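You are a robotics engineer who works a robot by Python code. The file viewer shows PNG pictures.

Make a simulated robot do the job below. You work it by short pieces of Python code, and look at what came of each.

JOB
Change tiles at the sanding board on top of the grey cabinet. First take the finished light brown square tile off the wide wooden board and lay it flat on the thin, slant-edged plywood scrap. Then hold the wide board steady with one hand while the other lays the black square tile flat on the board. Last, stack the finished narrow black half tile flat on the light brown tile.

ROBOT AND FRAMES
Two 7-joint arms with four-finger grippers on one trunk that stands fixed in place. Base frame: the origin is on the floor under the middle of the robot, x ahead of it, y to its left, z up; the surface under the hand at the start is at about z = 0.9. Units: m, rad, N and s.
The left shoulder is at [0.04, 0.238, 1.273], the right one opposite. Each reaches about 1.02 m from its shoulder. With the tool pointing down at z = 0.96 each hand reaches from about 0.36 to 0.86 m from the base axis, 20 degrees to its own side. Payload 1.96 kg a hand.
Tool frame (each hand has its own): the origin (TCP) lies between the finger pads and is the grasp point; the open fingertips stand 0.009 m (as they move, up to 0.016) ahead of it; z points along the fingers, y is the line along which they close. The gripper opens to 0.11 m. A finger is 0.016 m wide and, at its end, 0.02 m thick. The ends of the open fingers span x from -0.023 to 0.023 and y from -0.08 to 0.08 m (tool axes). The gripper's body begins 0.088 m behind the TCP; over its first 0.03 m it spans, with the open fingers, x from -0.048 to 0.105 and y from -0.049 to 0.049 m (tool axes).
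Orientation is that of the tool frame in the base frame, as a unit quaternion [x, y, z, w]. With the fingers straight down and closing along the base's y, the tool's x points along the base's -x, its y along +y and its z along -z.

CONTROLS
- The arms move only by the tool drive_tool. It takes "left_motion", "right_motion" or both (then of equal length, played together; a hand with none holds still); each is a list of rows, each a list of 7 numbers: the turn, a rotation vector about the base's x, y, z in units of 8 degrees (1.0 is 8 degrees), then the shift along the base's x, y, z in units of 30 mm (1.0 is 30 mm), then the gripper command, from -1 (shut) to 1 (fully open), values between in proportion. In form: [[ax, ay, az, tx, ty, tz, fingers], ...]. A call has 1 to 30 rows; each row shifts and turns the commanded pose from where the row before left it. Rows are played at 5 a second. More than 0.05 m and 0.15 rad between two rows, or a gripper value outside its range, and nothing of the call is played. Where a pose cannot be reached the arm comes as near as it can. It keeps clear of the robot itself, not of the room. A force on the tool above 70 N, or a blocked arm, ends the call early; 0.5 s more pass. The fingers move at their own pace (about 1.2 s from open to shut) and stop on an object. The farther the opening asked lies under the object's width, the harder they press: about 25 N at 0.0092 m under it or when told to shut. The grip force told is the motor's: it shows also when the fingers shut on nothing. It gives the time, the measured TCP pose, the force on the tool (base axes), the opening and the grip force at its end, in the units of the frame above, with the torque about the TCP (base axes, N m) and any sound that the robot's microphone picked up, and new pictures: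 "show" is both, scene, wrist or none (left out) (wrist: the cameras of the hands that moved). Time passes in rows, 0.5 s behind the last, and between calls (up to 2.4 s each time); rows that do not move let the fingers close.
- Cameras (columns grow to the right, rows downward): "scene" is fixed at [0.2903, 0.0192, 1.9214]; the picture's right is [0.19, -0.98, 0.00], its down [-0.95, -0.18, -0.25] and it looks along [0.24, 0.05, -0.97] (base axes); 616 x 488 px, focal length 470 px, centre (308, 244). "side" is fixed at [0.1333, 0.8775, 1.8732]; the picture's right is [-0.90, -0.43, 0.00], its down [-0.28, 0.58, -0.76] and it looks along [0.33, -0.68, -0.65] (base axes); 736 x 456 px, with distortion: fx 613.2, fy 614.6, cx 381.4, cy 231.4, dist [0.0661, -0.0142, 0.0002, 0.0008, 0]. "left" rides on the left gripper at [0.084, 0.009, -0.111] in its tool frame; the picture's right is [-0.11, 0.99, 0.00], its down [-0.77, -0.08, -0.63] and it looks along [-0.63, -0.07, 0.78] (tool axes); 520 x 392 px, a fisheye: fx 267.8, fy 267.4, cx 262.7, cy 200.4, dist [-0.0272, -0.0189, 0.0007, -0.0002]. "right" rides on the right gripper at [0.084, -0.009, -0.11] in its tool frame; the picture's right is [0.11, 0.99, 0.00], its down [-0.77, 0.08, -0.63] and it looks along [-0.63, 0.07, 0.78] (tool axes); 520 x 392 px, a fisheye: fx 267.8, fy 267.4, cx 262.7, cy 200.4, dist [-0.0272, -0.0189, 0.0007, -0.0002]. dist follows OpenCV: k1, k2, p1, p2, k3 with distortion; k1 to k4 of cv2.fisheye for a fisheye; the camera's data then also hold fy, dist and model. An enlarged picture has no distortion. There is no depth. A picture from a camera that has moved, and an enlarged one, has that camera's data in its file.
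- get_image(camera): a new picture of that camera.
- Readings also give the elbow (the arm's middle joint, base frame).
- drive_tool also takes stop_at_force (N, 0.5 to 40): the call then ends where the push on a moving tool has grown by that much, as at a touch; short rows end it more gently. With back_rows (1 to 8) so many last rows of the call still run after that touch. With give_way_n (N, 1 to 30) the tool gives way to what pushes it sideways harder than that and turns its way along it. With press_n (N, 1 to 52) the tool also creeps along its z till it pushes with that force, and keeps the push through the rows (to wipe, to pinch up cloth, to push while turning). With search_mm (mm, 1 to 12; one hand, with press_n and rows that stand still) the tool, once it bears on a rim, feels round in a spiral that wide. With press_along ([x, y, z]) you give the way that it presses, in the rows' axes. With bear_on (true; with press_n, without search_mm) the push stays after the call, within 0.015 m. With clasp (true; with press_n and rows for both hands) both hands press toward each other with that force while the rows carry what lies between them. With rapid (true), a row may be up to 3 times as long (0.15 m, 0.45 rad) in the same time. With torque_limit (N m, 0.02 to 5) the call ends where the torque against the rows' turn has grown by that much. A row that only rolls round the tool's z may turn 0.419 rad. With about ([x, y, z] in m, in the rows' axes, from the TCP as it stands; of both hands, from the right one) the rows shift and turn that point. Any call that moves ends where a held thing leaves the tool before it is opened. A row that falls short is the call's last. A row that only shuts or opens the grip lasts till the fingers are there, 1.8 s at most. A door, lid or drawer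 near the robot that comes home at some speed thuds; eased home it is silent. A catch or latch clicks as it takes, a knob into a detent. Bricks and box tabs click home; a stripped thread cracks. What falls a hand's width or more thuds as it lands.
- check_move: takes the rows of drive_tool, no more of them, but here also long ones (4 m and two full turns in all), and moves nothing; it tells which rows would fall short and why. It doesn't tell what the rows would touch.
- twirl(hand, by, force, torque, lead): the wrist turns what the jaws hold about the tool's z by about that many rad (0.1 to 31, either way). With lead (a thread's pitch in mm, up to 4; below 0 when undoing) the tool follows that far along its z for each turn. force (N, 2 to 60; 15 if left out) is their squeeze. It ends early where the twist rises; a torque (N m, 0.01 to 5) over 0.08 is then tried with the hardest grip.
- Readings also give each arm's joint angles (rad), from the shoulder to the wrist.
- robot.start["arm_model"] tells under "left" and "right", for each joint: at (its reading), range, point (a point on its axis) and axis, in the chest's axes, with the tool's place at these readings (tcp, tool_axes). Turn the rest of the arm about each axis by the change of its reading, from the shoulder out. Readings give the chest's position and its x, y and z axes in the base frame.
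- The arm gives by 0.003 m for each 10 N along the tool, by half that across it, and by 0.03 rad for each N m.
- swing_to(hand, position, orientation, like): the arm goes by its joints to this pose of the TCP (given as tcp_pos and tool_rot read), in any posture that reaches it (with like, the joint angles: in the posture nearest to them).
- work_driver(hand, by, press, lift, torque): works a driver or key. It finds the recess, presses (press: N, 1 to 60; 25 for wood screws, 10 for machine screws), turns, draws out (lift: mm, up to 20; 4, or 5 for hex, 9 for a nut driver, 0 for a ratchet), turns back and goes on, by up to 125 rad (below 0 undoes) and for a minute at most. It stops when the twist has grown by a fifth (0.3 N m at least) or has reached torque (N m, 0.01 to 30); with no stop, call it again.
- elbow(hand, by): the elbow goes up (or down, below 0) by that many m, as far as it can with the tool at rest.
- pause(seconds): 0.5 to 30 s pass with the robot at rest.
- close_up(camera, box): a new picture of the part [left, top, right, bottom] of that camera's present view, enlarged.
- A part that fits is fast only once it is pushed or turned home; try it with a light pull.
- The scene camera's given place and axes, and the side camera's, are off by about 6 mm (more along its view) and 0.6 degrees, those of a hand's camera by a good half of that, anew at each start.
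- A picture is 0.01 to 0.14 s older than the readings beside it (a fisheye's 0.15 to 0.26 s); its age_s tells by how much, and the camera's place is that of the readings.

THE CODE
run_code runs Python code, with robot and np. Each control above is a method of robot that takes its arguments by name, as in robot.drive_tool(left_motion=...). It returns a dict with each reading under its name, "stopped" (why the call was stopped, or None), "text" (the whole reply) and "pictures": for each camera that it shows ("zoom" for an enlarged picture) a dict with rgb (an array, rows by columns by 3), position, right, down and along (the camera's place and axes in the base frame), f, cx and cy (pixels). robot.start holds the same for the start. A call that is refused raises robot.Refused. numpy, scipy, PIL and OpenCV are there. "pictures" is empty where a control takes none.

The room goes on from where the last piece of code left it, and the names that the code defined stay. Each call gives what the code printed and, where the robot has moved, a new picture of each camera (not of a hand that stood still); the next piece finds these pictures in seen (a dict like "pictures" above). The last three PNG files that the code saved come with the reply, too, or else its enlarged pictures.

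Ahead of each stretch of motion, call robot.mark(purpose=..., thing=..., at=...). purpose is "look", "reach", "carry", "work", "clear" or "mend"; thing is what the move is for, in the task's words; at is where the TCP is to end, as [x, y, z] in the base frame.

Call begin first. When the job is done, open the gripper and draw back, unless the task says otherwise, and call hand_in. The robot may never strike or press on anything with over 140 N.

Request:
begin()

```text
The code runs in /workdir/runs/start0.
clock: 0.0
left_tcp_pos: [0.4392, 0.2944, 1.1433]
left_tool_rot: [-0.061, 0.998, 0.0, 0.0]
left_contact_force: [-0.9, -0.2, 0.6]
left_torque: [0.0, 0.03, 0.0]
left_gripper_width: 0.1098
left_grasp_force: 0.0
left_joint angles: [1.799, 1.037, -1.555, 2.234, -2.035, 2.047, -2.498]
left_elbow: [0.2862, 0.6027, 1.3312]
right_tcp_pos: [0.4296, -0.1225, 1.1318]
right_tool_rot: [-0.059, 0.998, 0.001, -0.002]
right_contact_force: [-0.2, -0.2, -0.3]
right_torque: [0.01, 0.02, -0.01]
right_gripper_width: 0.11
right_grasp_force: 0.0
right_joint angles: [1.613, 0.604, -1.353, 2.231, -2.145, 2.159, -2.367]
right_elbow: [0.4231, -0.4619, 1.2959]
chest position: [-0.0012, -0.0001, 1.2719]
chest axes: [[1.0, 0.0, 0.0], [0.0, 1.0, 0.0], [0.0, 0.0, 1.0]]
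at 0 s; pictures: scene, right, left, side
```

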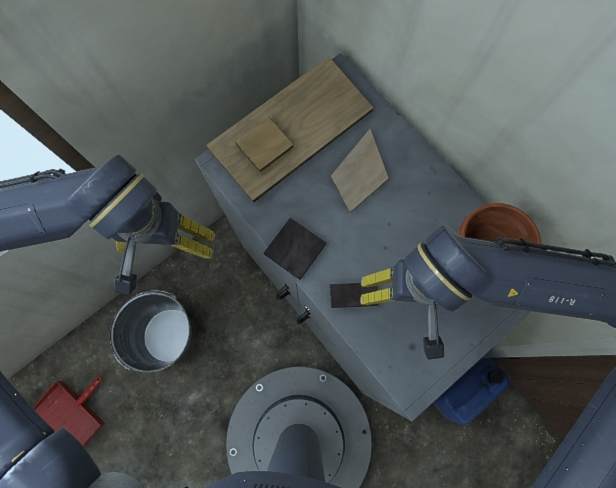

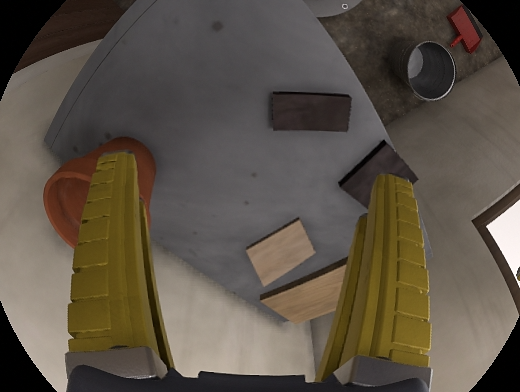

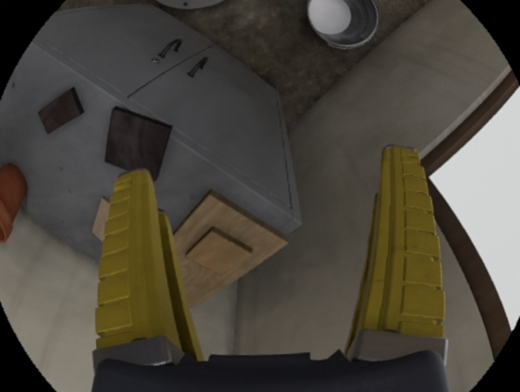

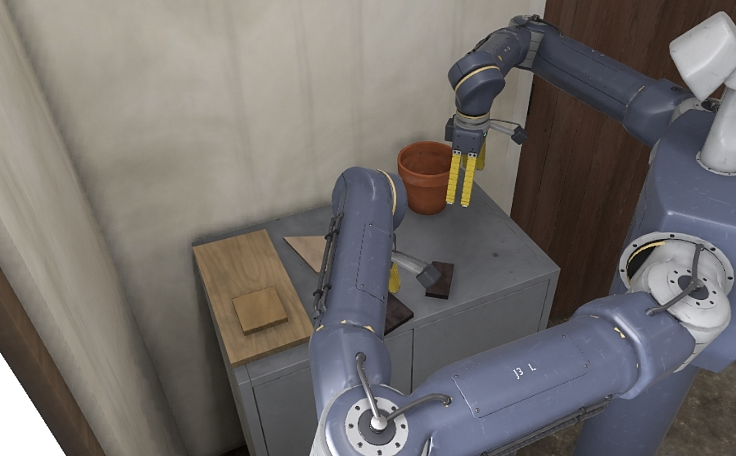

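```python
from PIL import Image
print(robot.start.keys())
for k,v in robot.start['pictures'].items():
    print(k,{a:(b if a!='rgb' else b.shape) for a,b in v.items()})
Z={}
def cu(name,cam,box):
    r=robot.close_up(camera=cam,box=box)
    p=r['pictures']['zoom']; Z[name]=p
    Image.fromarray(p['rgb']).save(name+'.png')
    print(name,{a:(b if a!='rgb' else b.shape) for a,b in p.items()})
cu('s1','scene',[195,90,335,210])
cu('s2','scene',[290,110,410,220])
cu('s3','scene',[250,205,400,325])
print(robot.start['arm_model'])
```

```text
dict_keys(['stopped', 'text', 'clock', 'left_tcp_pos', 'left_tool_rot', 'left_contact_force', 'left_torque', 'left_gripper_width', 'left_grasp_force', 'left_joint angles', 'left_elbow', 'right_tcp_pos', 'right_tool_rot', 'right_contact_force', 'right_torque', 'right_gripper_width', 'right_grasp_force', 'right_joint angles', 'right_elbow', 'chest position', 'chest axes', 'pictures', 'arm_model'])
scene {'position': array([0.2903, 0.0192, 1.9214]), 'right': array([ 0.1903, -0.9817,  0.    ]), 'down': array([-0.9508, -0.1843, -0.2489]), 'along': array([ 0.2444,  0.0474, -0.9685]), 'f': 469.9, 'cx': 308.0, 'cy': 244.0, 'age_s': 0.084, 'rgb': (488, 616, 3)}
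right {'position': array([ 0.3474, -0.1423,  1.2432]), 'right': array([-0.223 ,  0.9748,  0.0017]), 'down': array([0.7589, 0.1725, 0.6279]), 'along': array([ 0.6118,  0.1413, -0.7783]), 'f': 267.8, 'cx': 262.7, 'cy': 200.4, 'fy': 267.4, 'dist': array([-0.0272, -0.0189,  0.0007, -0.0002]), 'model': 'fisheye', 'age_s': 0.212, 'rgb': (392, 520, 3)}
left {'position': array([0.3555, 0.2944, 1.2537]), 'right': array([-1.600e-02,  9.999e-01, -3.000e-04]), 'down': array([0.7758, 0.0125, 0.6309]), 'along': array([ 0.6309,  0.0099, -0.7759]), 'f': 267.8, 'cx': 262.7, 'cy': 200.4, 'fy': 267.4, 'dist': array([-0.0272, -0.0189,  0.0007, -0.0002]), 'model': 'fisheye', 'age_s': 0.233, 'rgb': (392, 520, 3)}
side {'position': array([0.1333, 0.8775, 1.8732]), 'right': array([-0.9005, -0.4349,  0.    ]), 'down': array([-0.2823,  0.5846, -0.7606]), 'along': array([ 0.3308, -0.6849, -0.6492]), 'f': 613.2, 'cx': 381.4, 'cy': 231.4, 'fy': 614.6, 'dist': array([ 0.0661, -0.0142,  0.0002,  0.0008,  0.    ]), 'model': 'radial', 'age_s': 0.059, 'rgb': (456, 736, 3)}
s1 {'position': array([0.2903, 0.0192, 1.9214]), 'right': array([ 0.1903, -0.9817,  0.    ]), 'down': array([-0.9508, -0.1843, -0.2489]), 'along': array([ 0.2444,  0.0474, -0.9685]), 'f': 1910.9, 'cx': 482.9, 'cy': 626.3, 'age_s': 0.084, 'rgb': (488, 616, 3)}
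s2 {'position': array([0.2903, 0.0192, 1.9214]), 'right': array([ 0.1903, -0.9817,  0.    ]), 'down': array([-0.9508, -0.1843, -0.2489]), 'along': array([ 0.2444,  0.0474, -0.9685]), 'f': 2084.6, 'cx': 121.7, 'cy': 594.5, 'age_s': 0.084, 'rgb': (488, 616, 3)}
s3 {'position': array([0.2903, 0.0192, 1.9214]), 'right': array([ 0.1903, -0.9817,  0.    ]), 'down': array([-0.9508, -0.1843, -0.2489]), 'along': array([ 0.2444,  0.0474, -0.9685]), 'f': 1910.9, 'cx': 238.9, 'cy': 158.6, 'age_s': 0.084, 'rgb': (488, 616, 3)}
{'left': {'at': [1.79874, 1.03655, -1.55561, 2.23402, -2.03593, 2.04762, -2.49739], 'range': [[-1.15192, 2.96706], [-0.40143, 2.56563], [-2.56563, 2.56563], [0.03491, 2.51327], [-2.86234, 2.86234], [-2.86234, 2.86234], [-3.00197, 3.00197]], 'point': [[0.04, 0.1611, 0.0], [0.04, 0.2383, 0.0], [0.1059, 0.3526, 0.0153], [0.2871, 0.6023, 0.0579], [0.3558, 0.512, 0.0755], [0.4381, 0.2946, 0.0974], [0.4381, 0.2945, 0.0424]], 'axis': [[0.0, -1.0, 0.0], [-0.226, 0.0, 0.9741], [-0.496, -0.8606, -0.1151], [0.2388, -0.0078, -0.971], [-0.3524, 0.9311, -0.0941], [0.4314, 0.7509, 0.5], [0.0001, 0.0002, 1.0]], 'slides': [False, False, False, False, False, False, False], 'tcp': [0.4381, 0.2945, -0.1304], 'tool_axes': [[-0.9925, -0.1225, 0.0001], [-0.1225, 0.9925, -0.0002], [-0.0001, -0.0002, -1.0]]}, 'right': {'at': [1.61216, 0.60406, -1.35333, 2.23053, -2.14501, 2.15915, -2.36719], 'range': [[-1.15192, 2.96706], [-0.40143, 2.56563], [-2.56563, 2.56563], [0.03491, 2.51327], [-2.86234, 2.86234], [-2.86234, 2.86234], [-3.00197, 3.00197]], 'point': [[0.04, -0.1611, 0.0], [0.04, -0.2383, 0.0], [0.1492, -0.3137, 0.0045], [0.4219, -0.4631, 0.023], [0.4464, -0.3536, 0.0471], [0.4293, -0.1239, 0.0862], [0.4293, -0.1239, 0.0312]], 'axis': [[0.0, -1.0, 0.0], [0.0414, 0.0, -0.9991], [0.8223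, -0.568, 0.0341], [-0.1628, -0.1775, 0.9706], [-0.0732, 0.9831, 0.1675], [-0.6754, 0.5434, -0.4985], [-0.0012, 0.0015, -1.0]], 'slides': [False, False, False, False, False, False, False], 'tcp': [0.4291, -0.1236, -0.1416], 'tool_axes': [[-0.9929, -0.1189, 0.001], [-0.1189, 0.9929, 0.0017], [-0.0012, 0.0015, -1.0]]}}
at 0 s; pictures: s1.png, s2.png, s3.png
```

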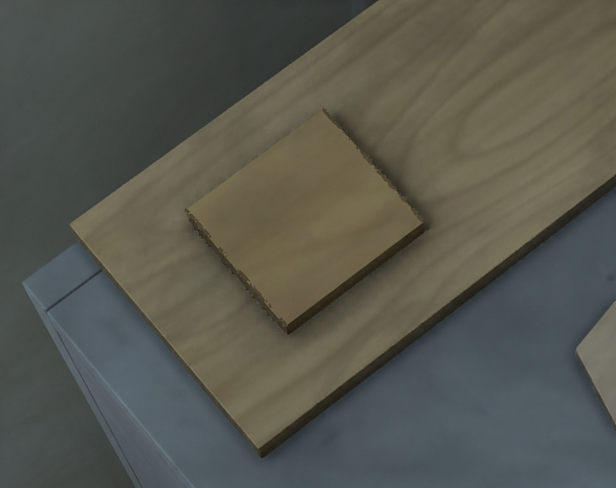

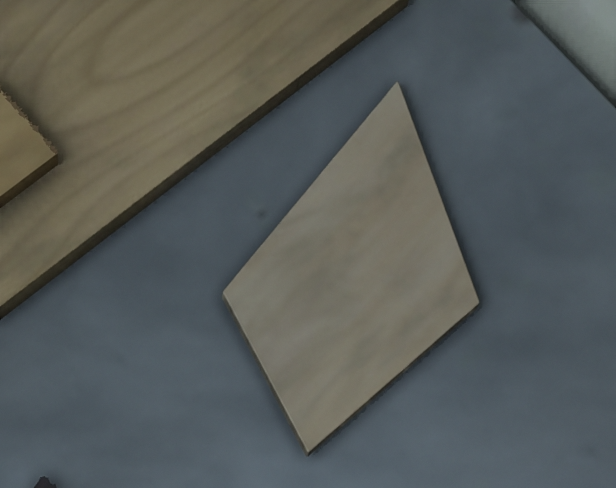

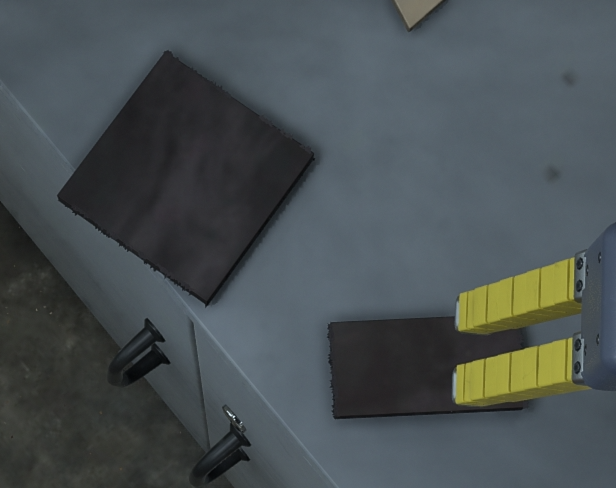

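```python
cu('d1','side',[185,220,345,370])
cu('d2','side',[365,245,485,345])
cu('r1','right',[230,70,430,230])
```

```text
d1 {'position': array([0.1333, 0.8775, 1.8732]), 'right': array([-0.9005, -0.4349,  0.    ]), 'down': array([-0.2823,  0.5846, -0.7606]), 'along': array([ 0.3308, -0.6849, -0.6492]), 'f': 1868.1, 'cx': 720.6, 'cy': 34.5, 'age_s': 0.059, 'rgb': (454, 736, 3)}
d2 {'position': array([0.1333, 0.8775, 1.8732]), 'right': array([-0.9005, -0.4349,  0.    ]), 'down': array([-0.2823,  0.5846, -0.7606]), 'along': array([ 0.3308, -0.6849, -0.6492]), 'f': 2799.0, 'cx': 169.4, 'cy': -62.0, 'age_s': 0.059, 'rgb': (454, 736, 3)}
r1 {'position': array([ 0.3474, -0.1423,  1.2432]), 'right': array([-0.223 ,  0.9748,  0.0017]), 'down': array([0.7589, 0.1725, 0.6279]), 'along': array([ 0.6118,  0.1413, -0.7783]), 'f': 536.6, 'cx': 72.1, 'cy': 399.4, 'age_s': 0.212, 'rgb': (520, 520, 3)}
at 0 s; pictures: d1.png, d2.png, r1.png
```

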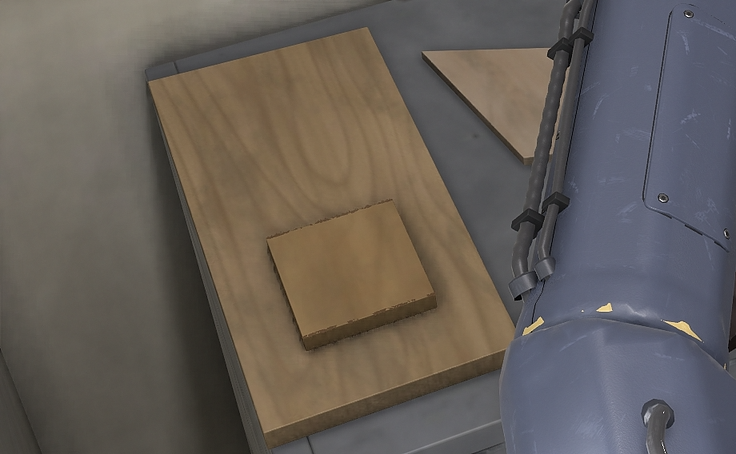

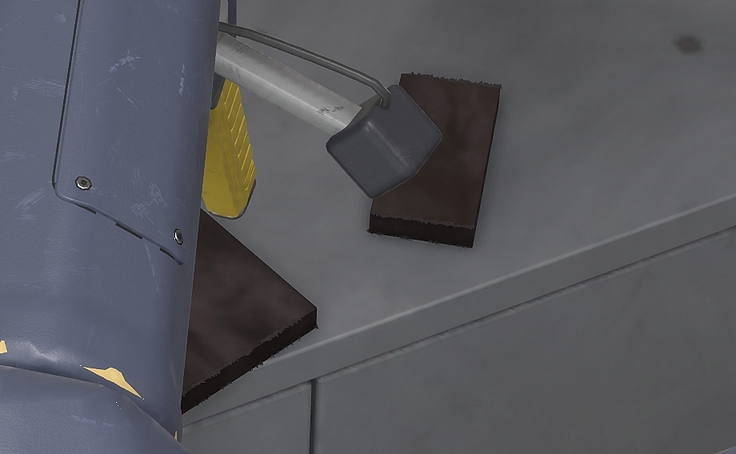

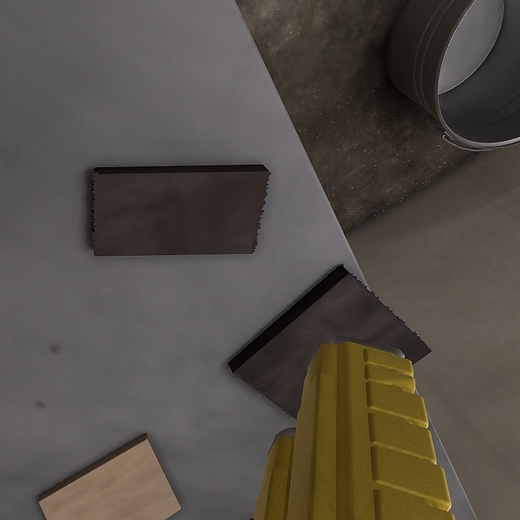

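```python
cu('r2','right',[220,200,380,330])
cu('l1','left',[160,180,310,310])
cu('l2','left',[25,70,195,200])
```

```text
r2 {'position': array([ 0.3474, -0.1423,  1.2432]), 'right': array([-0.223 ,  0.9748,  0.0017]), 'down': array([0.7589, 0.1725, 0.6279]), 'along': array([ 0.6118,  0.1413, -0.7783]), 'f': 741.7, 'cx': 130.9, 'cy': 45.2, 'age_s': 0.212, 'rgb': (520, 520, 3)}
l1 {'position': array([0.3555, 0.2944, 1.2537]), 'right': array([-1.600e-02,  9.999e-01, -3.000e-04]), 'down': array([0.7758, 0.0125, 0.6309]), 'along': array([ 0.6309,  0.0099, -0.7759]), 'f': 830.7, 'cx': 361.6, 'cy': 100.1, 'age_s': 0.233, 'rgb': (520, 520, 3)}
l2 {'position': array([0.3555, 0.2944, 1.2537]), 'right': array([-1.600e-02,  9.999e-01, -3.000e-04]), 'down': array([0.7758, 0.0125, 0.6309]), 'along': array([ 0.6309,  0.0099, -0.7759]), 'f': 384.9, 'cx': 619.5, 'cy': 430.3, 'age_s': 0.233, 'rgb': (520, 520, 3)}
at 0 s; pictures: r2.png, l1.png, l2.png
```

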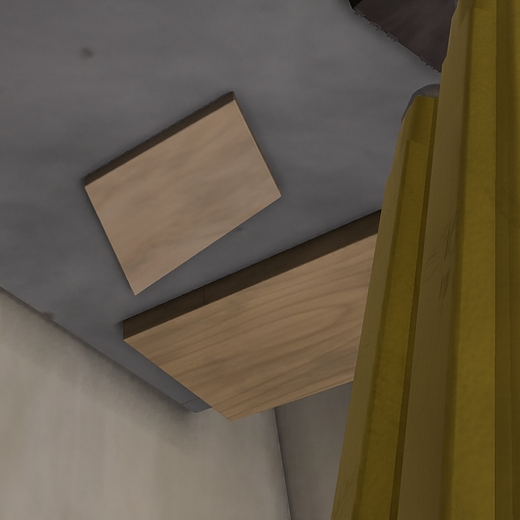

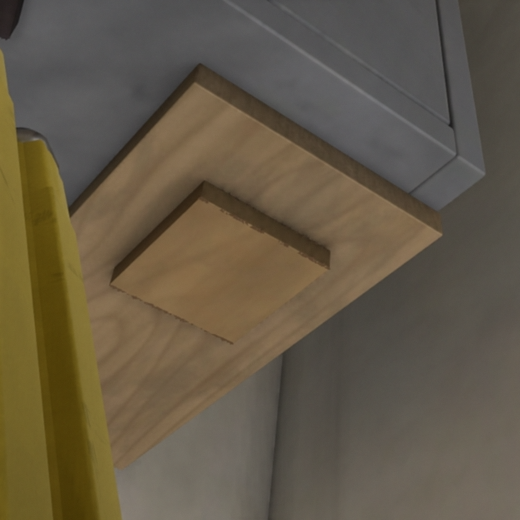

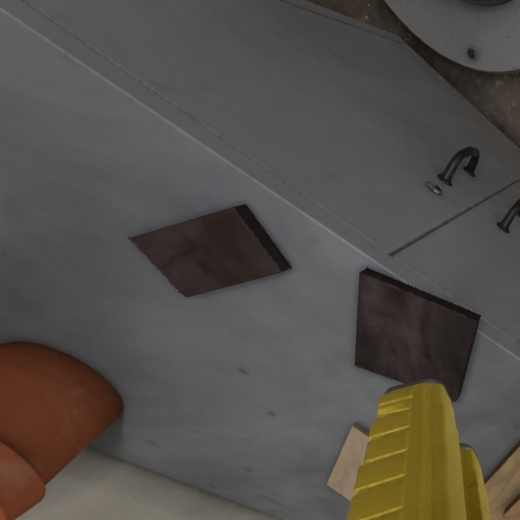

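```python
from scipy.spatial.transform import Rotation as Rot
from scipy.optimize import least_squares
np.set_printoptions(precision=4,suppress=True,linewidth=160)
def ray(p,u,v):
    d=np.array(p['along'])+np.array(p['right'])*(u-p['cx'])/p['f']+np.array(p['down'])*(v-p['cy'])/p['f']
    return np.array(p['position']),d/np.linalg.norm(d)
def onz(p,u,v,z):
    o,d=ray(p,u,v); return o+d*(z-o[2])/d[2]
def tri(obs):
    A=np.zeros((3,3));b=np.zeros(3);rs=[]
    for n,u,v in obs:
        o,d=ray(Z[n],u,v);M=np.eye(3)-np.outer(d,d);A+=M;b+=M@o;rs.append((o,M))
    X=np.linalg.solve(A,b)
    return X,[round(float(np.linalg.norm(M@(X-o)))*1000,1) for o,M in rs]
OBS={
'tA':[('s1',186,210),('d1',303,337),('l1',329,268)],
'tB':[('s1',324,110),('d1',267,238),('l1',233,343)],
'tC':[('s1',425,223),('d1',392,200),('l1',110,284)],
'tD':[('s1',287,324),('d1',434,293),('l1',199,198)],
'bA':[('s1',70,225),('d1',265,433),('l1',442,234)],
'bD':[('s1',261,449),('l1',194,81)],
'bB':[('d1',148,82),('r2',231,420)],
'bC':[('d1',367,27),('r2',124,340)],
'pFar':[('s2',398,82),('d1',422,51),('r2',136,295)],
'pLeft':[('s2',223,293),('d1',524,158),('r2',281,196)],
'pNear':[('s2',308,452),('r2',234,99)],
'pRight':[('s2',479,301),('r2',85,187)],
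'kNear':[('s3',207,302),('d2',316,307),('r1',346,274),('l2',360,273)],
'kRight':[('s3',314,154),('r1',233,372),('l2',356,365)],
'kLeft':[('s3',58,196),('r1',431,351),('l2',477,319)],
'hNL':[('s3',334,416),('d2',474,228),('r1',269,172),('l2',235,208)],
'hFL':[('s3',330,323),('d2',371,214),('r1',254,253),('l2',282,270)],
'hNR':[('s3',524,407),('d2',501,85),('r1',95,174),('l2',130,238)],
'hFR':[('d2',402,74),('r1',93,255),('l2',186,296)],
}
for k,o in OBS.items():
    print(k,*tri(o))
```

```text
tA [0.7351 0.2784 0.9379] [8.5, 10.9, 4.1]
tB [0.8104 0.2158 0.9374] [9.0, 11.6, 4.7]
tC [0.755  0.1459 0.9345] [8.1, 11.6, 5.3]
tD [0.68   0.2082 0.9356] [8.0, 11.0, 4.4]
bA [0.7195 0.3444 0.9244] [8.7, 11.2, 4.0]
bD [0.6229 0.2105 0.9101] [0.6, 0.6]
bB [0.9966 0.1054 0.9235] [9.6, 9.6]
bC [ 0.8811 -0.0206  0.9249] [9.4, 9.4]
pFar [ 0.8396 -0.0228  0.9146] [8.1, 13.2, 5.6]
pLeft [0.7061 0.0469 0.9124] [6.9, 12.0, 5.5]
pNear [ 0.6376 -0.0103  0.9089] [0.0, 0.0]
pRight [ 0.7352 -0.0842  0.9115] [0.8, 0.8]
kNear [0.4594 0.0707 0.9126] [4.4, 10.3, 2.5, 4.2]
kRight [0.5548 0.0305 0.9109] [1.8, 1.3, 1.2]
kLeft [0.5037 0.1634 0.913 ] [3.2, 1.8, 1.9]
hNL [ 0.4121 -0.0076  0.9111] [5.0, 10.1, 1.7, 3.9]
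hFL [0.4597 0.0044 0.9118] [5.7, 10.2, 2.8, 3.1]
hNR [ 0.4359 -0.1067  0.9102] [5.4, 10.3, 2.1, 3.1]
hFR [ 0.4826 -0.0955  0.9092] [8.7, 5.0, 4.3]
at 0 s; pictures: none, as the robot has not moved
```

```python
camof={'s':0,'d':1,'r':2,'l':3}
def corr(p,x):
    R=Rot.from_rotvec(x[3:]).as_matrix()
    q=dict(p); q['position']=np.array(p['position'])+x[:3]
    for a in('right','down','along'): q[a]=R@np.array(p[a])
    return q
def proj(p,X):
    d=np.array(X)-p['position']; z=d@p['along']
    return np.array([p['cx']+p['f']*(d@p['right'])/z,p['cy']+p['f']*(d@p['down'])/z])
names=list(OBS)
def res(x):
    c=x[:24].reshape(4,6);P=x[24:].reshape(-1,3);r=[]
    for i,k in enumerate(names):
        for n,u,v in OBS[k]:
            r+=list((proj(corr(Z[n],c[camof[n[0]]]),P[i])-[u,v])/1.5)
    for j,s in enumerate([1,1,.55,.55]):
        r+=list(c[j,:3]/(0.004*s))+list(c[j,3:]/(0.007*s))
    return np.array(r)
x0=np.r_[np.zeros(24),np.concatenate([tri(OBS[k])[0] for k in names])]
sol=least_squares(res,x0)
C=sol.x[:24].reshape(4,6);P=dict(zip(names,sol.x[24:].reshape(-1,3)))
print(C,sol.cost,len(sol.fun))
for k in names: print(k,P[k])
def d(a,b):
    e=P[b]-P[a];return round(np.linalg.norm(e),4),round(np.degrees(np.arctan2(e[1],e[0])),1)
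for a,b in [('tA','tB'),('tD','tC'),('tD','tA'),('tC','tB'),('bA','bB'),('bD','bC'),('bD','bA'),('bC','bB'),('kNear','kRight'),('kNear','kLeft'),('hNL','hFL'),('hNR','hFR'),('hNR','hNL'),('hFR','hFL'),('pNear','pRight'),('pLeft','pFar'),('pNear','pLeft'),('pRight','pFar')]: print(a,b,d(a,b))
Zc={n:corr(Z[n],C[camof[n[0]]]) for n in Z}
def thick(n,k,u,v):
    r=least_squares(lambda h:proj(Zc[n],P[k]-[0,0,h[0]])-[u,v],[0.01]);return r.x,r.fun
print('tile',thick('d1','tA',307,351),thick('d1','tD',437,307),thick('l1','tD',205,181),thick('l1','tA',329,251))
print('board',thick('d1','bA',269,448),thick('l1','bD',200,63),thick('r2','bC',123,321))
print('scrap',thick('r2','pNear',233,91),thick('r2','pRight',84,178),thick('d1','pLeft',525,166))
print('black',thick('d2','kNear',316,327),thick('r1','kRight',227,363),thick('r1','kNear',342,264))
print('half',thick('d2','hNL',472,247),thick('d2','hFL',369,233),thick('l2','hFL',292,267),thick('l2','hNL',245,205))
print('kFar',onz(Zc['s3'],167,50,P['kRight'][2]))
```

```text
[[ 0.0007  0.0005 -0.0004 -0.0004  0.0044 -0.0001]
 [-0.0011  0.0027  0.0033  0.0003 -0.0134 -0.0016]
 [ 0.0011  0.0025 -0.0027  0.0008  0.0017 -0.    ]
 [-0.0009 -0.0034  0.0018 -0.0044  0.0007 -0.001 ]] 12.466575564976122 136
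tA [0.7389 0.2763 0.9392]
tB [0.814  0.2134 0.9395]
tC [0.7574 0.1438 0.9376]
tD [0.6828 0.206  0.938 ]
bA [0.7238 0.3426 0.9248]
bD [0.6146 0.2078 0.9214]
bB [1.0072 0.1062 0.9251]
bC [ 0.8908 -0.0203  0.9259]
pFar [ 0.8421 -0.0222  0.9166]
pLeft [0.7079 0.0474 0.9148]
pNear [ 0.6319 -0.0103  0.9129]
pRight [ 0.7288 -0.0831  0.9145]
kNear [0.46   0.0699 0.9175]
kRight [0.5497 0.0291 0.9178]
kLeft [0.5001 0.1603 0.9185]
hNL [ 0.4127 -0.0074  0.9174]
hFL [0.46   0.0043 0.9177]
hNR [ 0.4357 -0.1047  0.9181]
hFR [ 0.484  -0.0941  0.9163]
tA tB (np.float64(0.0979), np.float64(-39.9))
tD tC (np.float64(0.0972), np.float64(-39.8))
tD tA (np.float64(0.0899), np.float64(51.4))
tC tB (np.float64(0.0897), np.float64(50.9))
bA bB (np.float64(0.369), np.float64(-39.8))
bD bC (np.float64(0.3582), np.float64(-39.6))
bD bA (np.float64(0.1735), np.float64(51.0))
bC bB (np.float64(0.172), np.float64(47.4))
kNear kRight (np.float64(0.0985), np.float64(-24.4))
kNear kLeft (np.float64(0.099), np.float64(66.1))
hNL hFL (np.float64(0.0487), np.float64(13.8))
hNR hFR (np.float64(0.0495), np.float64(12.4))
hNR hNL (np.float64(0.1), np.float64(103.3))
hFR hFL (np.float64(0.1012), np.float64(103.7))
pNear pRight (np.float64(0.1212), np.float64(-36.9))
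pLeft pFar (np.float64(0.1512), np.float64(-27.4))
pNear pLeft (np.float64(0.0955), np.float64(37.2))
pRight pFar (np.float64(0.1287), np.float64(28.3))
tile (array([0.014]), array([-0.5236,  0.1241])) (array([0.0145]), array([-0.7692,  0.1268])) (array([0.0135]), array([-1.682 , -0.3639])) (array([0.0131]), array([1.0402, 0.0461]))
board (array([0.0154]), array([ 0.0239, -0.0065])) (array([0.0154]), array([-1.5465, -0.4084])) (array([0.0162]), array([1.3301, 0.0059]))
scrap (array([0.007]), array([-0.1328,  0.0216])) (array([0.0077]), array([1.7434, 0.1015])) (array([0.0087]), array([-0.3475,  0.0386]))
black (array([0.0133]), array([0.1468, 0.0047])) (array([0.0125]), array([ 1.4683, -0.589 ])) (array([0.0116]), array([-2.5998,  2.3444]))
half (array([0.0125]), array([0.2617, 0.0217])) (array([0.0131]), array([1.604 , 0.0786])) (array([0.0125]), array([-0.099 , -0.2193])) (array([0.0108]), array([-0.0374, -0.1619]))
kFar [0.5924 0.1187 0.9178]
at 0 s; pictures: none, as the robot has not moved
```

```python
cu('d3','side',[425,105,535,215])
cu('s4','scene',[105,185,235,300])
cu('s5','scene',[345,240,465,365])
Zc={n:corr(Z[n],C[camof[n[0]]]) for n in Z}
sc=corr(robot.start['pictures']['scene'],C[0])
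print('floor/wall',onz(sc,130,280,0),onz(sc,222,217,0),onz(sc,10,375,0))
print('cab',[onz(sc,u,v,0.906) for u,v in[(195,160),(341,53),(411,420),(530,313)]])
print('pot',onz(sc,500,238,1.04))
```

```text
d3 {'position': array([0.1333, 0.8775, 1.8732]), 'right': array([-0.9005, -0.4349,  0.    ]), 'down': array([-0.2823,  0.5846, -0.7606]), 'along': array([ 0.3308, -0.6849, -0.6492]), 'f': 2546.1, 'cx': -39.9, 'cy': 521.8, 'age_s': 0.059, 'rgb': (454, 736, 3)}
s4 {'position': array([0.2903, 0.0192, 1.9214]), 'right': array([ 0.1903, -0.9817,  0.    ]), 'down': array([-0.9508, -0.1843, -0.2489]), 'along': array([ 0.2444,  0.0474, -0.9685]), 'f': 1994.0, 'cx': 893.6, 'cy': 250.4, 'age_s': 0.084, 'rgb': (488, 616, 3)}
s5 {'position': array([0.2903, 0.0192, 1.9214]), 'right': array([ 0.1903, -0.9817,  0.    ]), 'down': array([-0.9508, -0.1843, -0.2489]), 'along': array([ 0.2444,  0.0474, -0.9685]), 'f': 1834.5, 'cx': -70.7, 'cy': 15.6, 'age_s': 0.084, 'rgb': (488, 616, 3)}
floor/wall [0.4761 0.8064 0.    ] [0.8139 0.4966 0.    ] [0.021  1.1642 0.    ]
cab [array([0.6907, 0.3661, 0.906 ]), array([1.038 , 0.0814, 0.906 ]), array([ 0.2196, -0.2073,  0.906 ]), array([ 0.483 , -0.4284,  0.906 ])]
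pot [ 0.5918 -0.301   1.04  ]
at 0 s; pictures: d3.png, s4.png, s5.png
```

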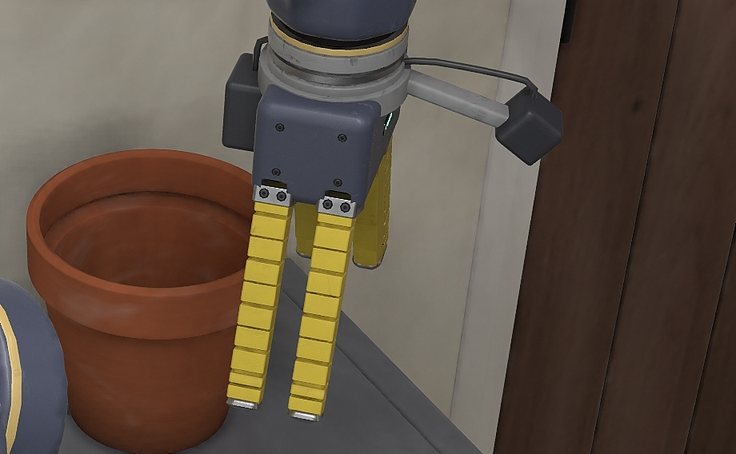

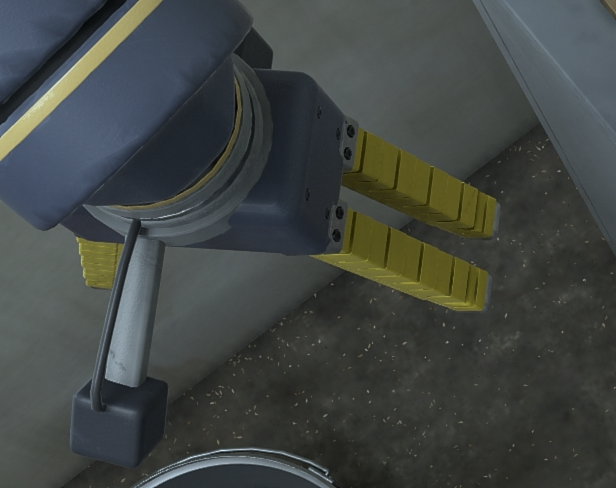

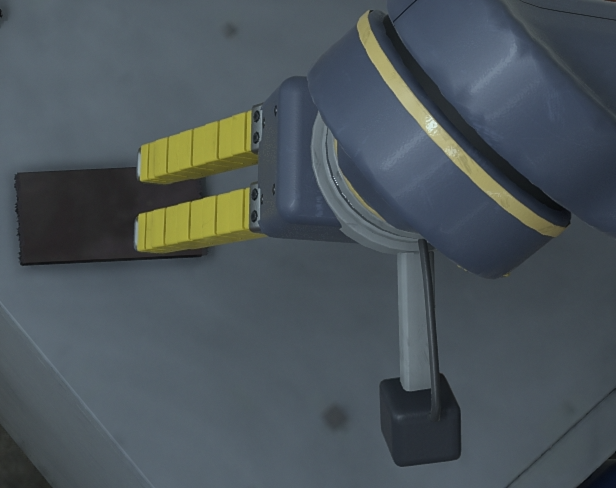

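```python
cu('r3','right',[70,135,180,245])
cu('r4','right',[335,155,445,265])
cu('d4','side',[375,245,425,305])
```

```text
r3 {'position': array([ 0.3474, -0.1423,  1.2432]), 'right': array([-0.223 ,  0.9748,  0.0017]), 'down': array([0.7589, 0.1725, 0.6279]), 'along': array([ 0.6118,  0.1413, -0.7783]), 'f': 848.7, 'cx': 791.5, 'cy': 304.3, 'age_s': 0.212, 'rgb': (520, 520, 3)}
r4 {'position': array([ 0.3474, -0.1423,  1.2432]), 'right': array([-0.223 ,  0.9748,  0.0017]), 'down': array([0.7589, 0.1725, 0.6279]), 'along': array([ 0.6118,  0.1413, -0.7783]), 'f': 898.9, 'cx': -249.4, 'cy': 217.6, 'age_s': 0.212, 'rgb': (520, 520, 3)}
d4 {'position': array([0.1333, 0.8775, 1.8732]), 'right': array([-0.9005, -0.4349,  0.    ]), 'down': array([-0.2823,  0.5846, -0.7606]), 'along': array([ 0.3308, -0.6849, -0.6492]), 'f': 4657.4, 'cx': 226.7, 'cy': -103.1, 'age_s': 0.059, 'rgb': (454, 736, 3)}
at 0 s; pictures: r3.png, r4.png, d4.png
```

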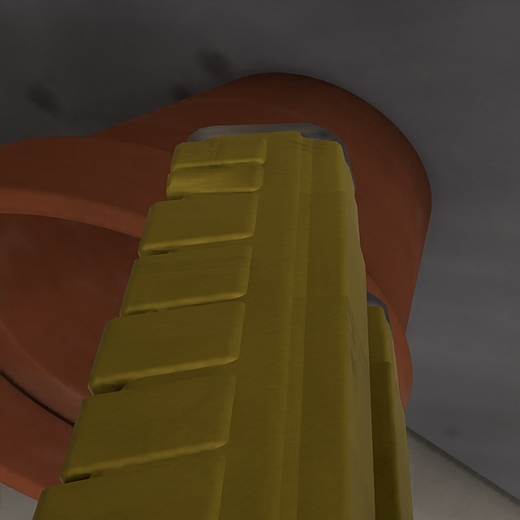

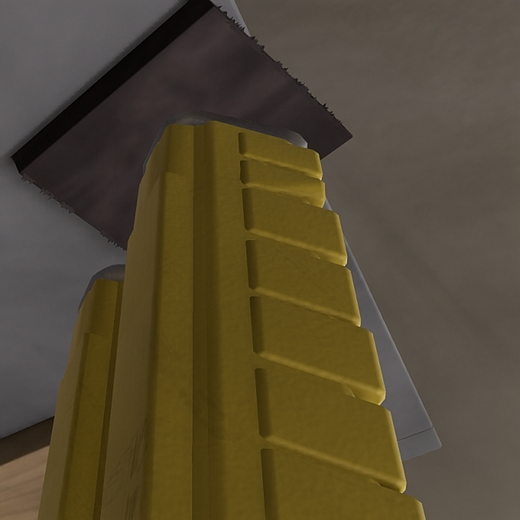

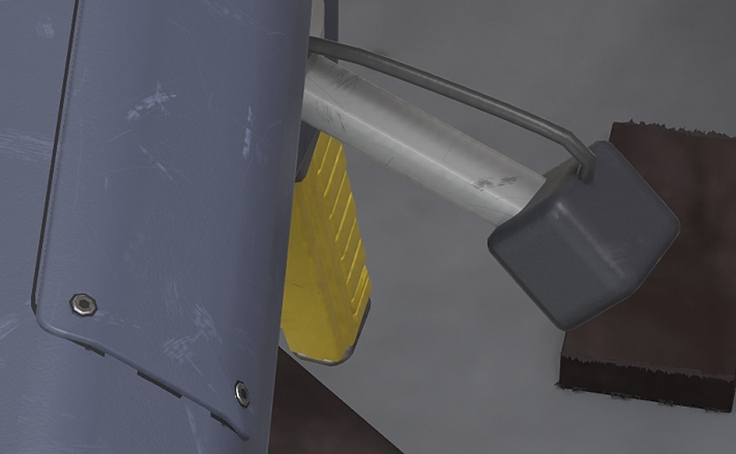

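```python
import cv2
S=robot.start
def pose(r,h): return np.array(r[h+'_tcp_pos']),Rot.from_quat(r[h+'_tool_rot'])
def rayany(p,u,v):
    if p.get('model')=='fisheye':
        K=np.array([[p['f'],0,p['cx']],[0,p['fy'],p['cy']],[0,0,1]])
        x,y=cv2.fisheye.undistortPoints(np.array([[[u,v]]],float),K,np.array(p['dist']))[0,0]
    elif p.get('model')=='radial':
        K=np.array([[p['f'],0,p['cx']],[0,p['fy'],p['cy']],[0,0,1]])
        x,y=cv2.undistortPoints(np.array([[[u,v]]],float),K,np.array(p['dist']))[0,0]
    else: x,y=(u-p['cx'])/p['f'],(v-p['cy'])/p['f']
    d=np.array(p['along'])+np.array(p['right'])*x+np.array(p['down'])*y
    return np.array(p['position']),d/np.linalg.norm(d)
ray=rayany
def intool(p,u,v,T,R,x=0.023):
    o,d=ray(p,u,v);o=R.inv().apply(o-T);d=R.inv().apply(d)
    return o+d*(x-o[0])/d[0]
T,R=pose(S,'right')
for u,v in [(188,135),(200,125),(300,124),(335,135),(340,190),(338,300),(335,500),(175,150),(100,330)]: print('r3',u,v,intool(Z['r3'],u,v,T,R))
for u,v in [(307,140),(200,115),(168,122),(163,180),(155,300),(148,500),(322,155),(385,370)]: print('r4',u,v,intool(Z['r4'],u,v,T,R))
p=S['pictures']['right']
for u,v in [(132,155),(135,250),(147,345),(70,345),(383,177),(377,270),(360,352),(428,360)]: print('full',u,v,intool(p,u,v,T,R))
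# rectified profile
ys=np.arange(-0.1,0.1,0.00025);zs=np.arange(-0.1,0.03,0.00025)
Y,ZZ=np.meshgrid(ys,zs)
pts=R.apply(np.c_[np.full(Y.size,0.023),Y.ravel(),ZZ.ravel()])+T
def projany(p,X):
    X=np.atleast_2d(X)-p['position'];c=np.c_[X@p['right'],X@p['down'],X@p['along']]
    if p.get('model')=='fisheye':
        K=np.array([[p['f'],0,p['cx']],[0,p['fy'],p['cy']],[0,0,1]])
        return cv2.fisheye.projectPoints(c[None],np.zeros(3),np.zeros(3),K,np.array(p['dist']))[0].reshape(-1,2)
    if p.get('model')=='radial':
        K=np.array([[p['f'],0,p['cx']],[0,p['fy'],p['cy']],[0,0,1]])
        return cv2.projectPoints(c,np.zeros(3),np.zeros(3),K,np.array(p['dist']))[0].reshape(-1,2)
    return np.c_[p['cx']+p['f']*c[:,0]/c[:,2],p['cy']+p['f']*c[:,1]/c[:,2]]
uv=projany(p,pts).reshape(Y.shape+(2,)).astype(np.float32)
im=cv2.remap(p['rgb'],uv[...,0],uv[...,1],cv2.INTER_CUBIC)
im=np.clip(im*1.6,0,255).astype(np.uint8)
for y in(-0.055,0,0.055): im[:,int((y+0.1)/0.00025)]=[255,0,0]
for z in(0,0.009): im[int((z+0.1)/0.00025)]=[255,0,0]
Image.fromarray(im).save('prof.png')
```

```text
r3 188 135 [ 0.023  -0.0832 -0.0103]
r3 200 125 [ 0.023  -0.0832 -0.0075]
r3 300 124 [ 0.023  -0.0714 -0.0048]
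r3 335 135 [ 0.023  -0.0658 -0.0068]
r3 340 190 [ 0.023  -0.0599 -0.02  ]
r3 338 300 [ 0.023  -0.0517 -0.0408]
r3 335 500 [ 0.023  -0.0417 -0.0662]
r3 175 150 [ 0.023  -0.0827 -0.0143]
r3 100 330 [ 0.023  -0.0714 -0.0481]
r4 307 140 [ 0.023   0.074  -0.0079]
r4 200 115 [ 0.023   0.0603 -0.0039]
r4 168 122 [ 0.023   0.0546 -0.0066]
r4 163 180 [ 0.023   0.0486 -0.0208]
r4 155 300 [ 0.023   0.0395 -0.0432]
r4 148 500 [ 0.023   0.03   -0.0679]
r4 322 155 [ 0.023   0.0744 -0.0115]
r4 385 370 [ 0.023   0.0606 -0.0509]
full 132 155 [ 0.023  -0.0653 -0.0093]
full 135 250 [ 0.023 -0.042 -0.064]
full 147 345 [ 0.023  -0.0306 -0.0928]
full 70 345 [ 0.023  -0.052  -0.0994]
full 383 177 [ 0.023   0.0567 -0.0088]
full 377 270 [ 0.023   0.0332 -0.0653]
full 360 352 [ 0.023   0.0213 -0.0922]
full 428 360 [ 0.023   0.0426 -0.0988]
at 0 s; pictures: prof.png
```

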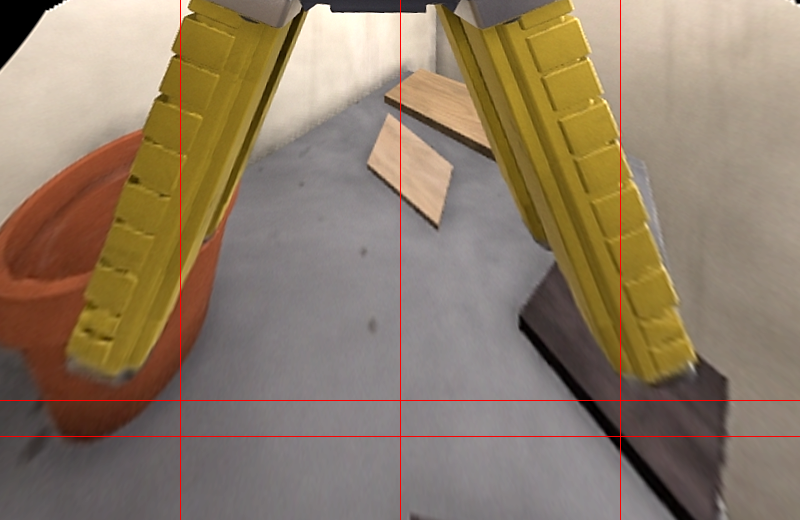

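```python
def prof(p,T,R,name):
    pts=R.apply(np.c_[np.full(Y.size,0.023),Y.ravel(),ZZ.ravel()])+T
    uv=projany(p,pts).reshape(Y.shape+(2,)).astype(np.float32)
    im=cv2.remap(p['rgb'],uv[...,0],uv[...,1],cv2.INTER_CUBIC)
    hsv=cv2.cvtColor(im,cv2.COLOR_RGB2HSV)
    m=(hsv[...,0]>20)&(hsv[...,0]<35)&(hsv[...,1]>140)
    for z in np.arange(-0.09,-0.005,0.01):
        r=np.where(m[int((z+0.1)/0.00025)])[0]
        if len(r): print(name,round(z,3),round(ys[r[0]],4),round(ys[r[-1]],4),'mid',round((ys[r[0]]+ys[r[-1]])/2,4))
    im=np.clip(im*1.6,0,255).astype(np.uint8)
    for y in(-0.055,0,0.055): im[:,int((y+0.1)/0.00025)]=[255,0,0]
    for z in(0,0.009): im[int((z+0.1)/0.00025)]=[255,0,0]
    Image.fromarray(im).save(name+'.png')
prof(S['pictures']['right'],*pose(S,'right'),'profR')
prof(S['pictures']['left'],*pose(S,'left'),'profL')

def down(ydeg,tilt=0):
    # tool down, closing line at ydeg; tilt (deg) about tool y swings the fingers toward the camera's side
    a=np.radians(ydeg);y=np.array([np.cos(a),np.sin(a),0]);z=np.array([0,0,-1.]);x=np.cross(y,z)
    return Rot.from_matrix(np.c_[x,y,z])*Rot.from_rotvec([0,np.radians(tilt),0])
def longrows(T,R,wps,g=1):
    rows=[]
    for p,r in wps:
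        rows.append(list((r*R.inv()).as_rotvec()/np.radians(8))+list((np.array(p)-T)/0.03)+[g]);T=np.array(p);R=r
    return [[float(x) for x in r] for r in rows]
TL,RL=pose(S,'left');TR,RR=pose(S,'right')
print(robot.check_move(left_motion=longrows(TL,RL,[([.748,.21,1.0],down(51)),([.748,.21,.938],down(51)),([.748,.21,.98],down(51)),([.731,-.018,.98],down(55)),([.731,-.018,.928],down(55)),([.731,-.018,.99],down(55)),([.525,.0945,.99],down(66)),([.525,.0945,.918],down(66)),([.525,.0945,.98],down(66)),([.76,.2,.98],down(51)),([.76,.2,.936],down(51))]))['text'])
print(down(-45,35).as_matrix())
print(robot.check_move(right_motion=longrows(TR,RR,[([.63,-.06,1.08],down(25,15)),([.84,.07,.98],down(-45,35)),([.84,.07,.935],down(-45,35)),([.82,.05,1.0],down(-45,35)),([.448,-.05,.99],down(13.5)),([.448,-.05,.92],down(13.5)),([.448,-.05,.98],down(13.5)),([.731,-.018,.98],down(55)),([.731,-.018,.945],down(55))]))['text'])
print('pot',tri([('d3',160,213),('s5',(500-308)*1834.5/469.9-70.7,(238-244)*1834.5/469.9+15.6)]))
```

```text
profR -0.09 -0.056 0.046 mid -0.005
profR -0.08 -0.059 0.0488 mid -0.0051
profR -0.07 -0.0632 0.0528 mid -0.0052
profR -0.06 -0.0657 0.0555 mid -0.0051
profR -0.05 -0.0697 0.0595 mid -0.0051
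profR -0.04 -0.0727 0.0625 mid -0.0051
profR -0.03 -0.0767 0.0665 mid -0.0051
profR -0.02 -0.0797 0.0693 mid -0.0052
profR -0.01 -0.08 0.0715 mid -0.0042
profL -0.09 -0.0435 0.05 mid 0.0033
profL -0.08 -0.047 0.053 mid 0.003
profL -0.07 -0.0507 0.057 mid 0.0031
profL -0.06 -0.0537 0.06 mid 0.0031
profL -0.05 -0.0575 0.064 mid 0.0033
profL -0.04 -0.0607 0.0683 mid 0.0038
profL -0.03 -0.0647 0.0715 mid 0.0034
profL -0.02 -0.0672 0.0753 mid 0.004
profL -0.01 -0.0715 0.0785 mid 0.0035
left hand would fall short: row 1, 2, 3, 4, 5, 6, 7, 10, 11 (row 1: joint 7 at its end (1 is at the shoulder); short by 0.143 m and 0.332 rad; another posture of the arm reaches the last pose)
[[ 0.5792  0.7071  0.4056]
 [ 0.5792 -0.7071  0.4056]
 [ 0.5736  0.     -0.8192]]
every row is in reach
pot (array([ 0.5831, -0.3009,  1.044 ]), [10.6, 10.6])
at 0 s; pictures: scene, side, profR.png, profL.png
```

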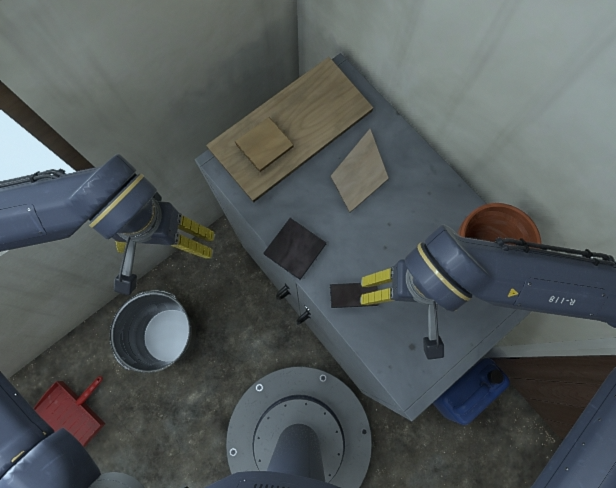

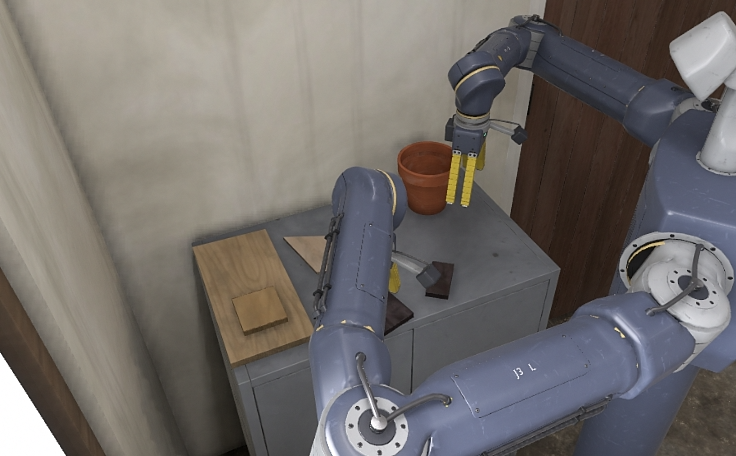

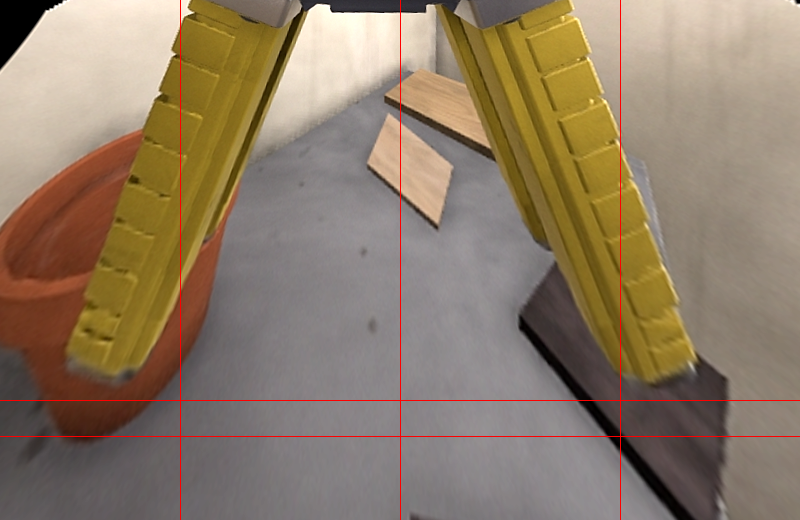

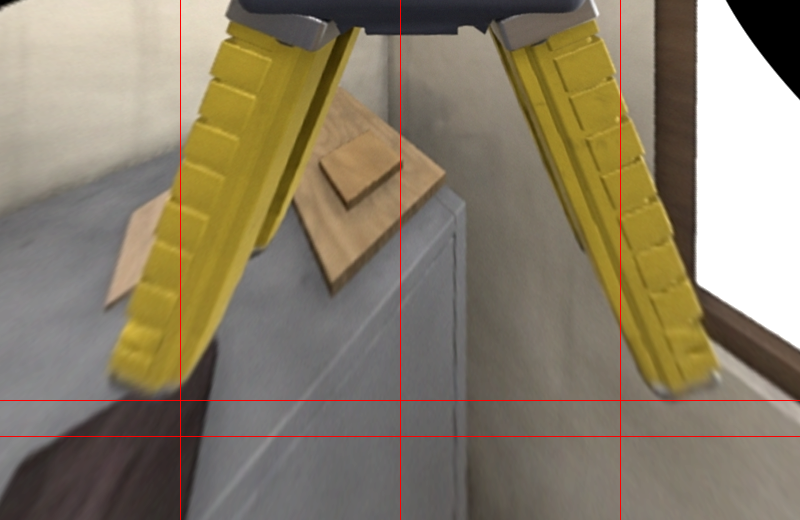

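```python
for a in (231,141):
    print(a,robot.check_move(left_motion=longrows(TL,RL,[([.748,.21,1.0],down(a)),([.748,.21,.938],down(a)),([.748,.21,.98],down(a)),([.731,-.018,.98],down(a+4)),([.731,-.018,.928],down(a+4)),([.731,-.018,.99],down(a+4)),([.525,.0945,.99],down(a+15)),([.525,.0945,.918],down(a+15)),([.525,.0945,.98],down(a+15)),([.76,.2,.98],down(a)),([.76,.2,.936],down(a))]))['text'])
def res2(x):
    c=x[:24].reshape(4,6);Pp=dict(zip(names,x[24:].reshape(-1,3)));r=list(res(x))
    r+=[(RR.inv().apply(c[2,:3])[1]-0.0051)/0.0005,(RL.inv().apply(c[3,:3])[1]+0.0032)/0.0005]
    for g in 'tbpkh':
        zz=np.array([Pp[k][2] for k in names if k[0]==g]);r+=list((zz-zz.mean())/0.0004)
    return np.array(r)
sol=least_squares(res2,sol.x)
C=sol.x[:24].reshape(4,6);P=dict(zip(names,sol.x[24:].reshape(-1,3)))
print(C,sol.cost)
for k in names: print(k,P[k])
print('tile',np.mean([P[k] for k in names if k[0]=='t'],0),'half',np.mean([P[k] for k in names if k[0]=='h'],0),'black',(P['kLeft']+P['kRight'])/2)
poly=np.array([P[k][:2] for k in('pNear','pRight','pFar','pLeft')],np.float32)
M=cv2.moments(poly*1000);cen=np.array([M['m10'],M['m01']])/M['m00']/1000;print('scrap',cen)
for a in range(-60,-15,5):
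    b=cv2.boxPoints(((float(cen[0]*1000),float(cen[1]*1000)),(97.5,90),a))
    print(a,cv2.intersectConvexConvex(poly*1000,b)[0]/97.5/90)
```

```text
231 every row is in reach
141 every row is in reach
[[ 0.0008  0.0012 -0.0017  0.0001  0.005  -0.0005]
 [-0.0007  0.0017  0.0038  0.0008 -0.0117 -0.0005]
 [ 0.0009  0.0051 -0.0027 -0.0005  0.0028 -0.0014]
 [-0.0012 -0.0033  0.002  -0.0042  0.0019 -0.0002]] 17.089481923938443
tA [0.738  0.2769 0.9389]
tB [0.8132 0.2141 0.9389]
tC [0.7556 0.1448 0.9387]
tD [0.6814 0.2068 0.9388]
bA [0.7228 0.3431 0.9246]
bD [0.6122 0.2085 0.9245]
bB [1.006  0.1073 0.9246]
bC [ 0.8903 -0.0193  0.9247]
pFar [ 0.8414 -0.0211  0.9154]
pLeft [0.7066 0.0485 0.9153]
pNear [ 0.6297 -0.0092  0.9153]
pRight [ 0.727  -0.0817  0.9153]
kNear [0.459  0.0709 0.9188]
kRight [0.5485 0.0303 0.9188]
kLeft [0.4993 0.1612 0.9189]
hNL [ 0.4119 -0.006   0.9188]
hFL [0.4591 0.0055 0.9188]
hNR [ 0.435  -0.1032  0.9189]
hFR [ 0.4828 -0.0918  0.9186]
tile [0.747  0.2106 0.9388] half [ 0.4472 -0.0489  0.9188] black [0.5239 0.0957 0.9188]
scrap [ 0.7294 -0.0165]
-60 0.9566024528133903
-55 0.9643064458689458
-50 0.9722287882834758
-45 0.9763826566951567
-40 0.980545316951567
-35 0.9859524127492877
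-30 0.9904508324430199
-25 0.9892896412037037
-20 0.9808035078347579
at 0 s; pictures: scene, side
```

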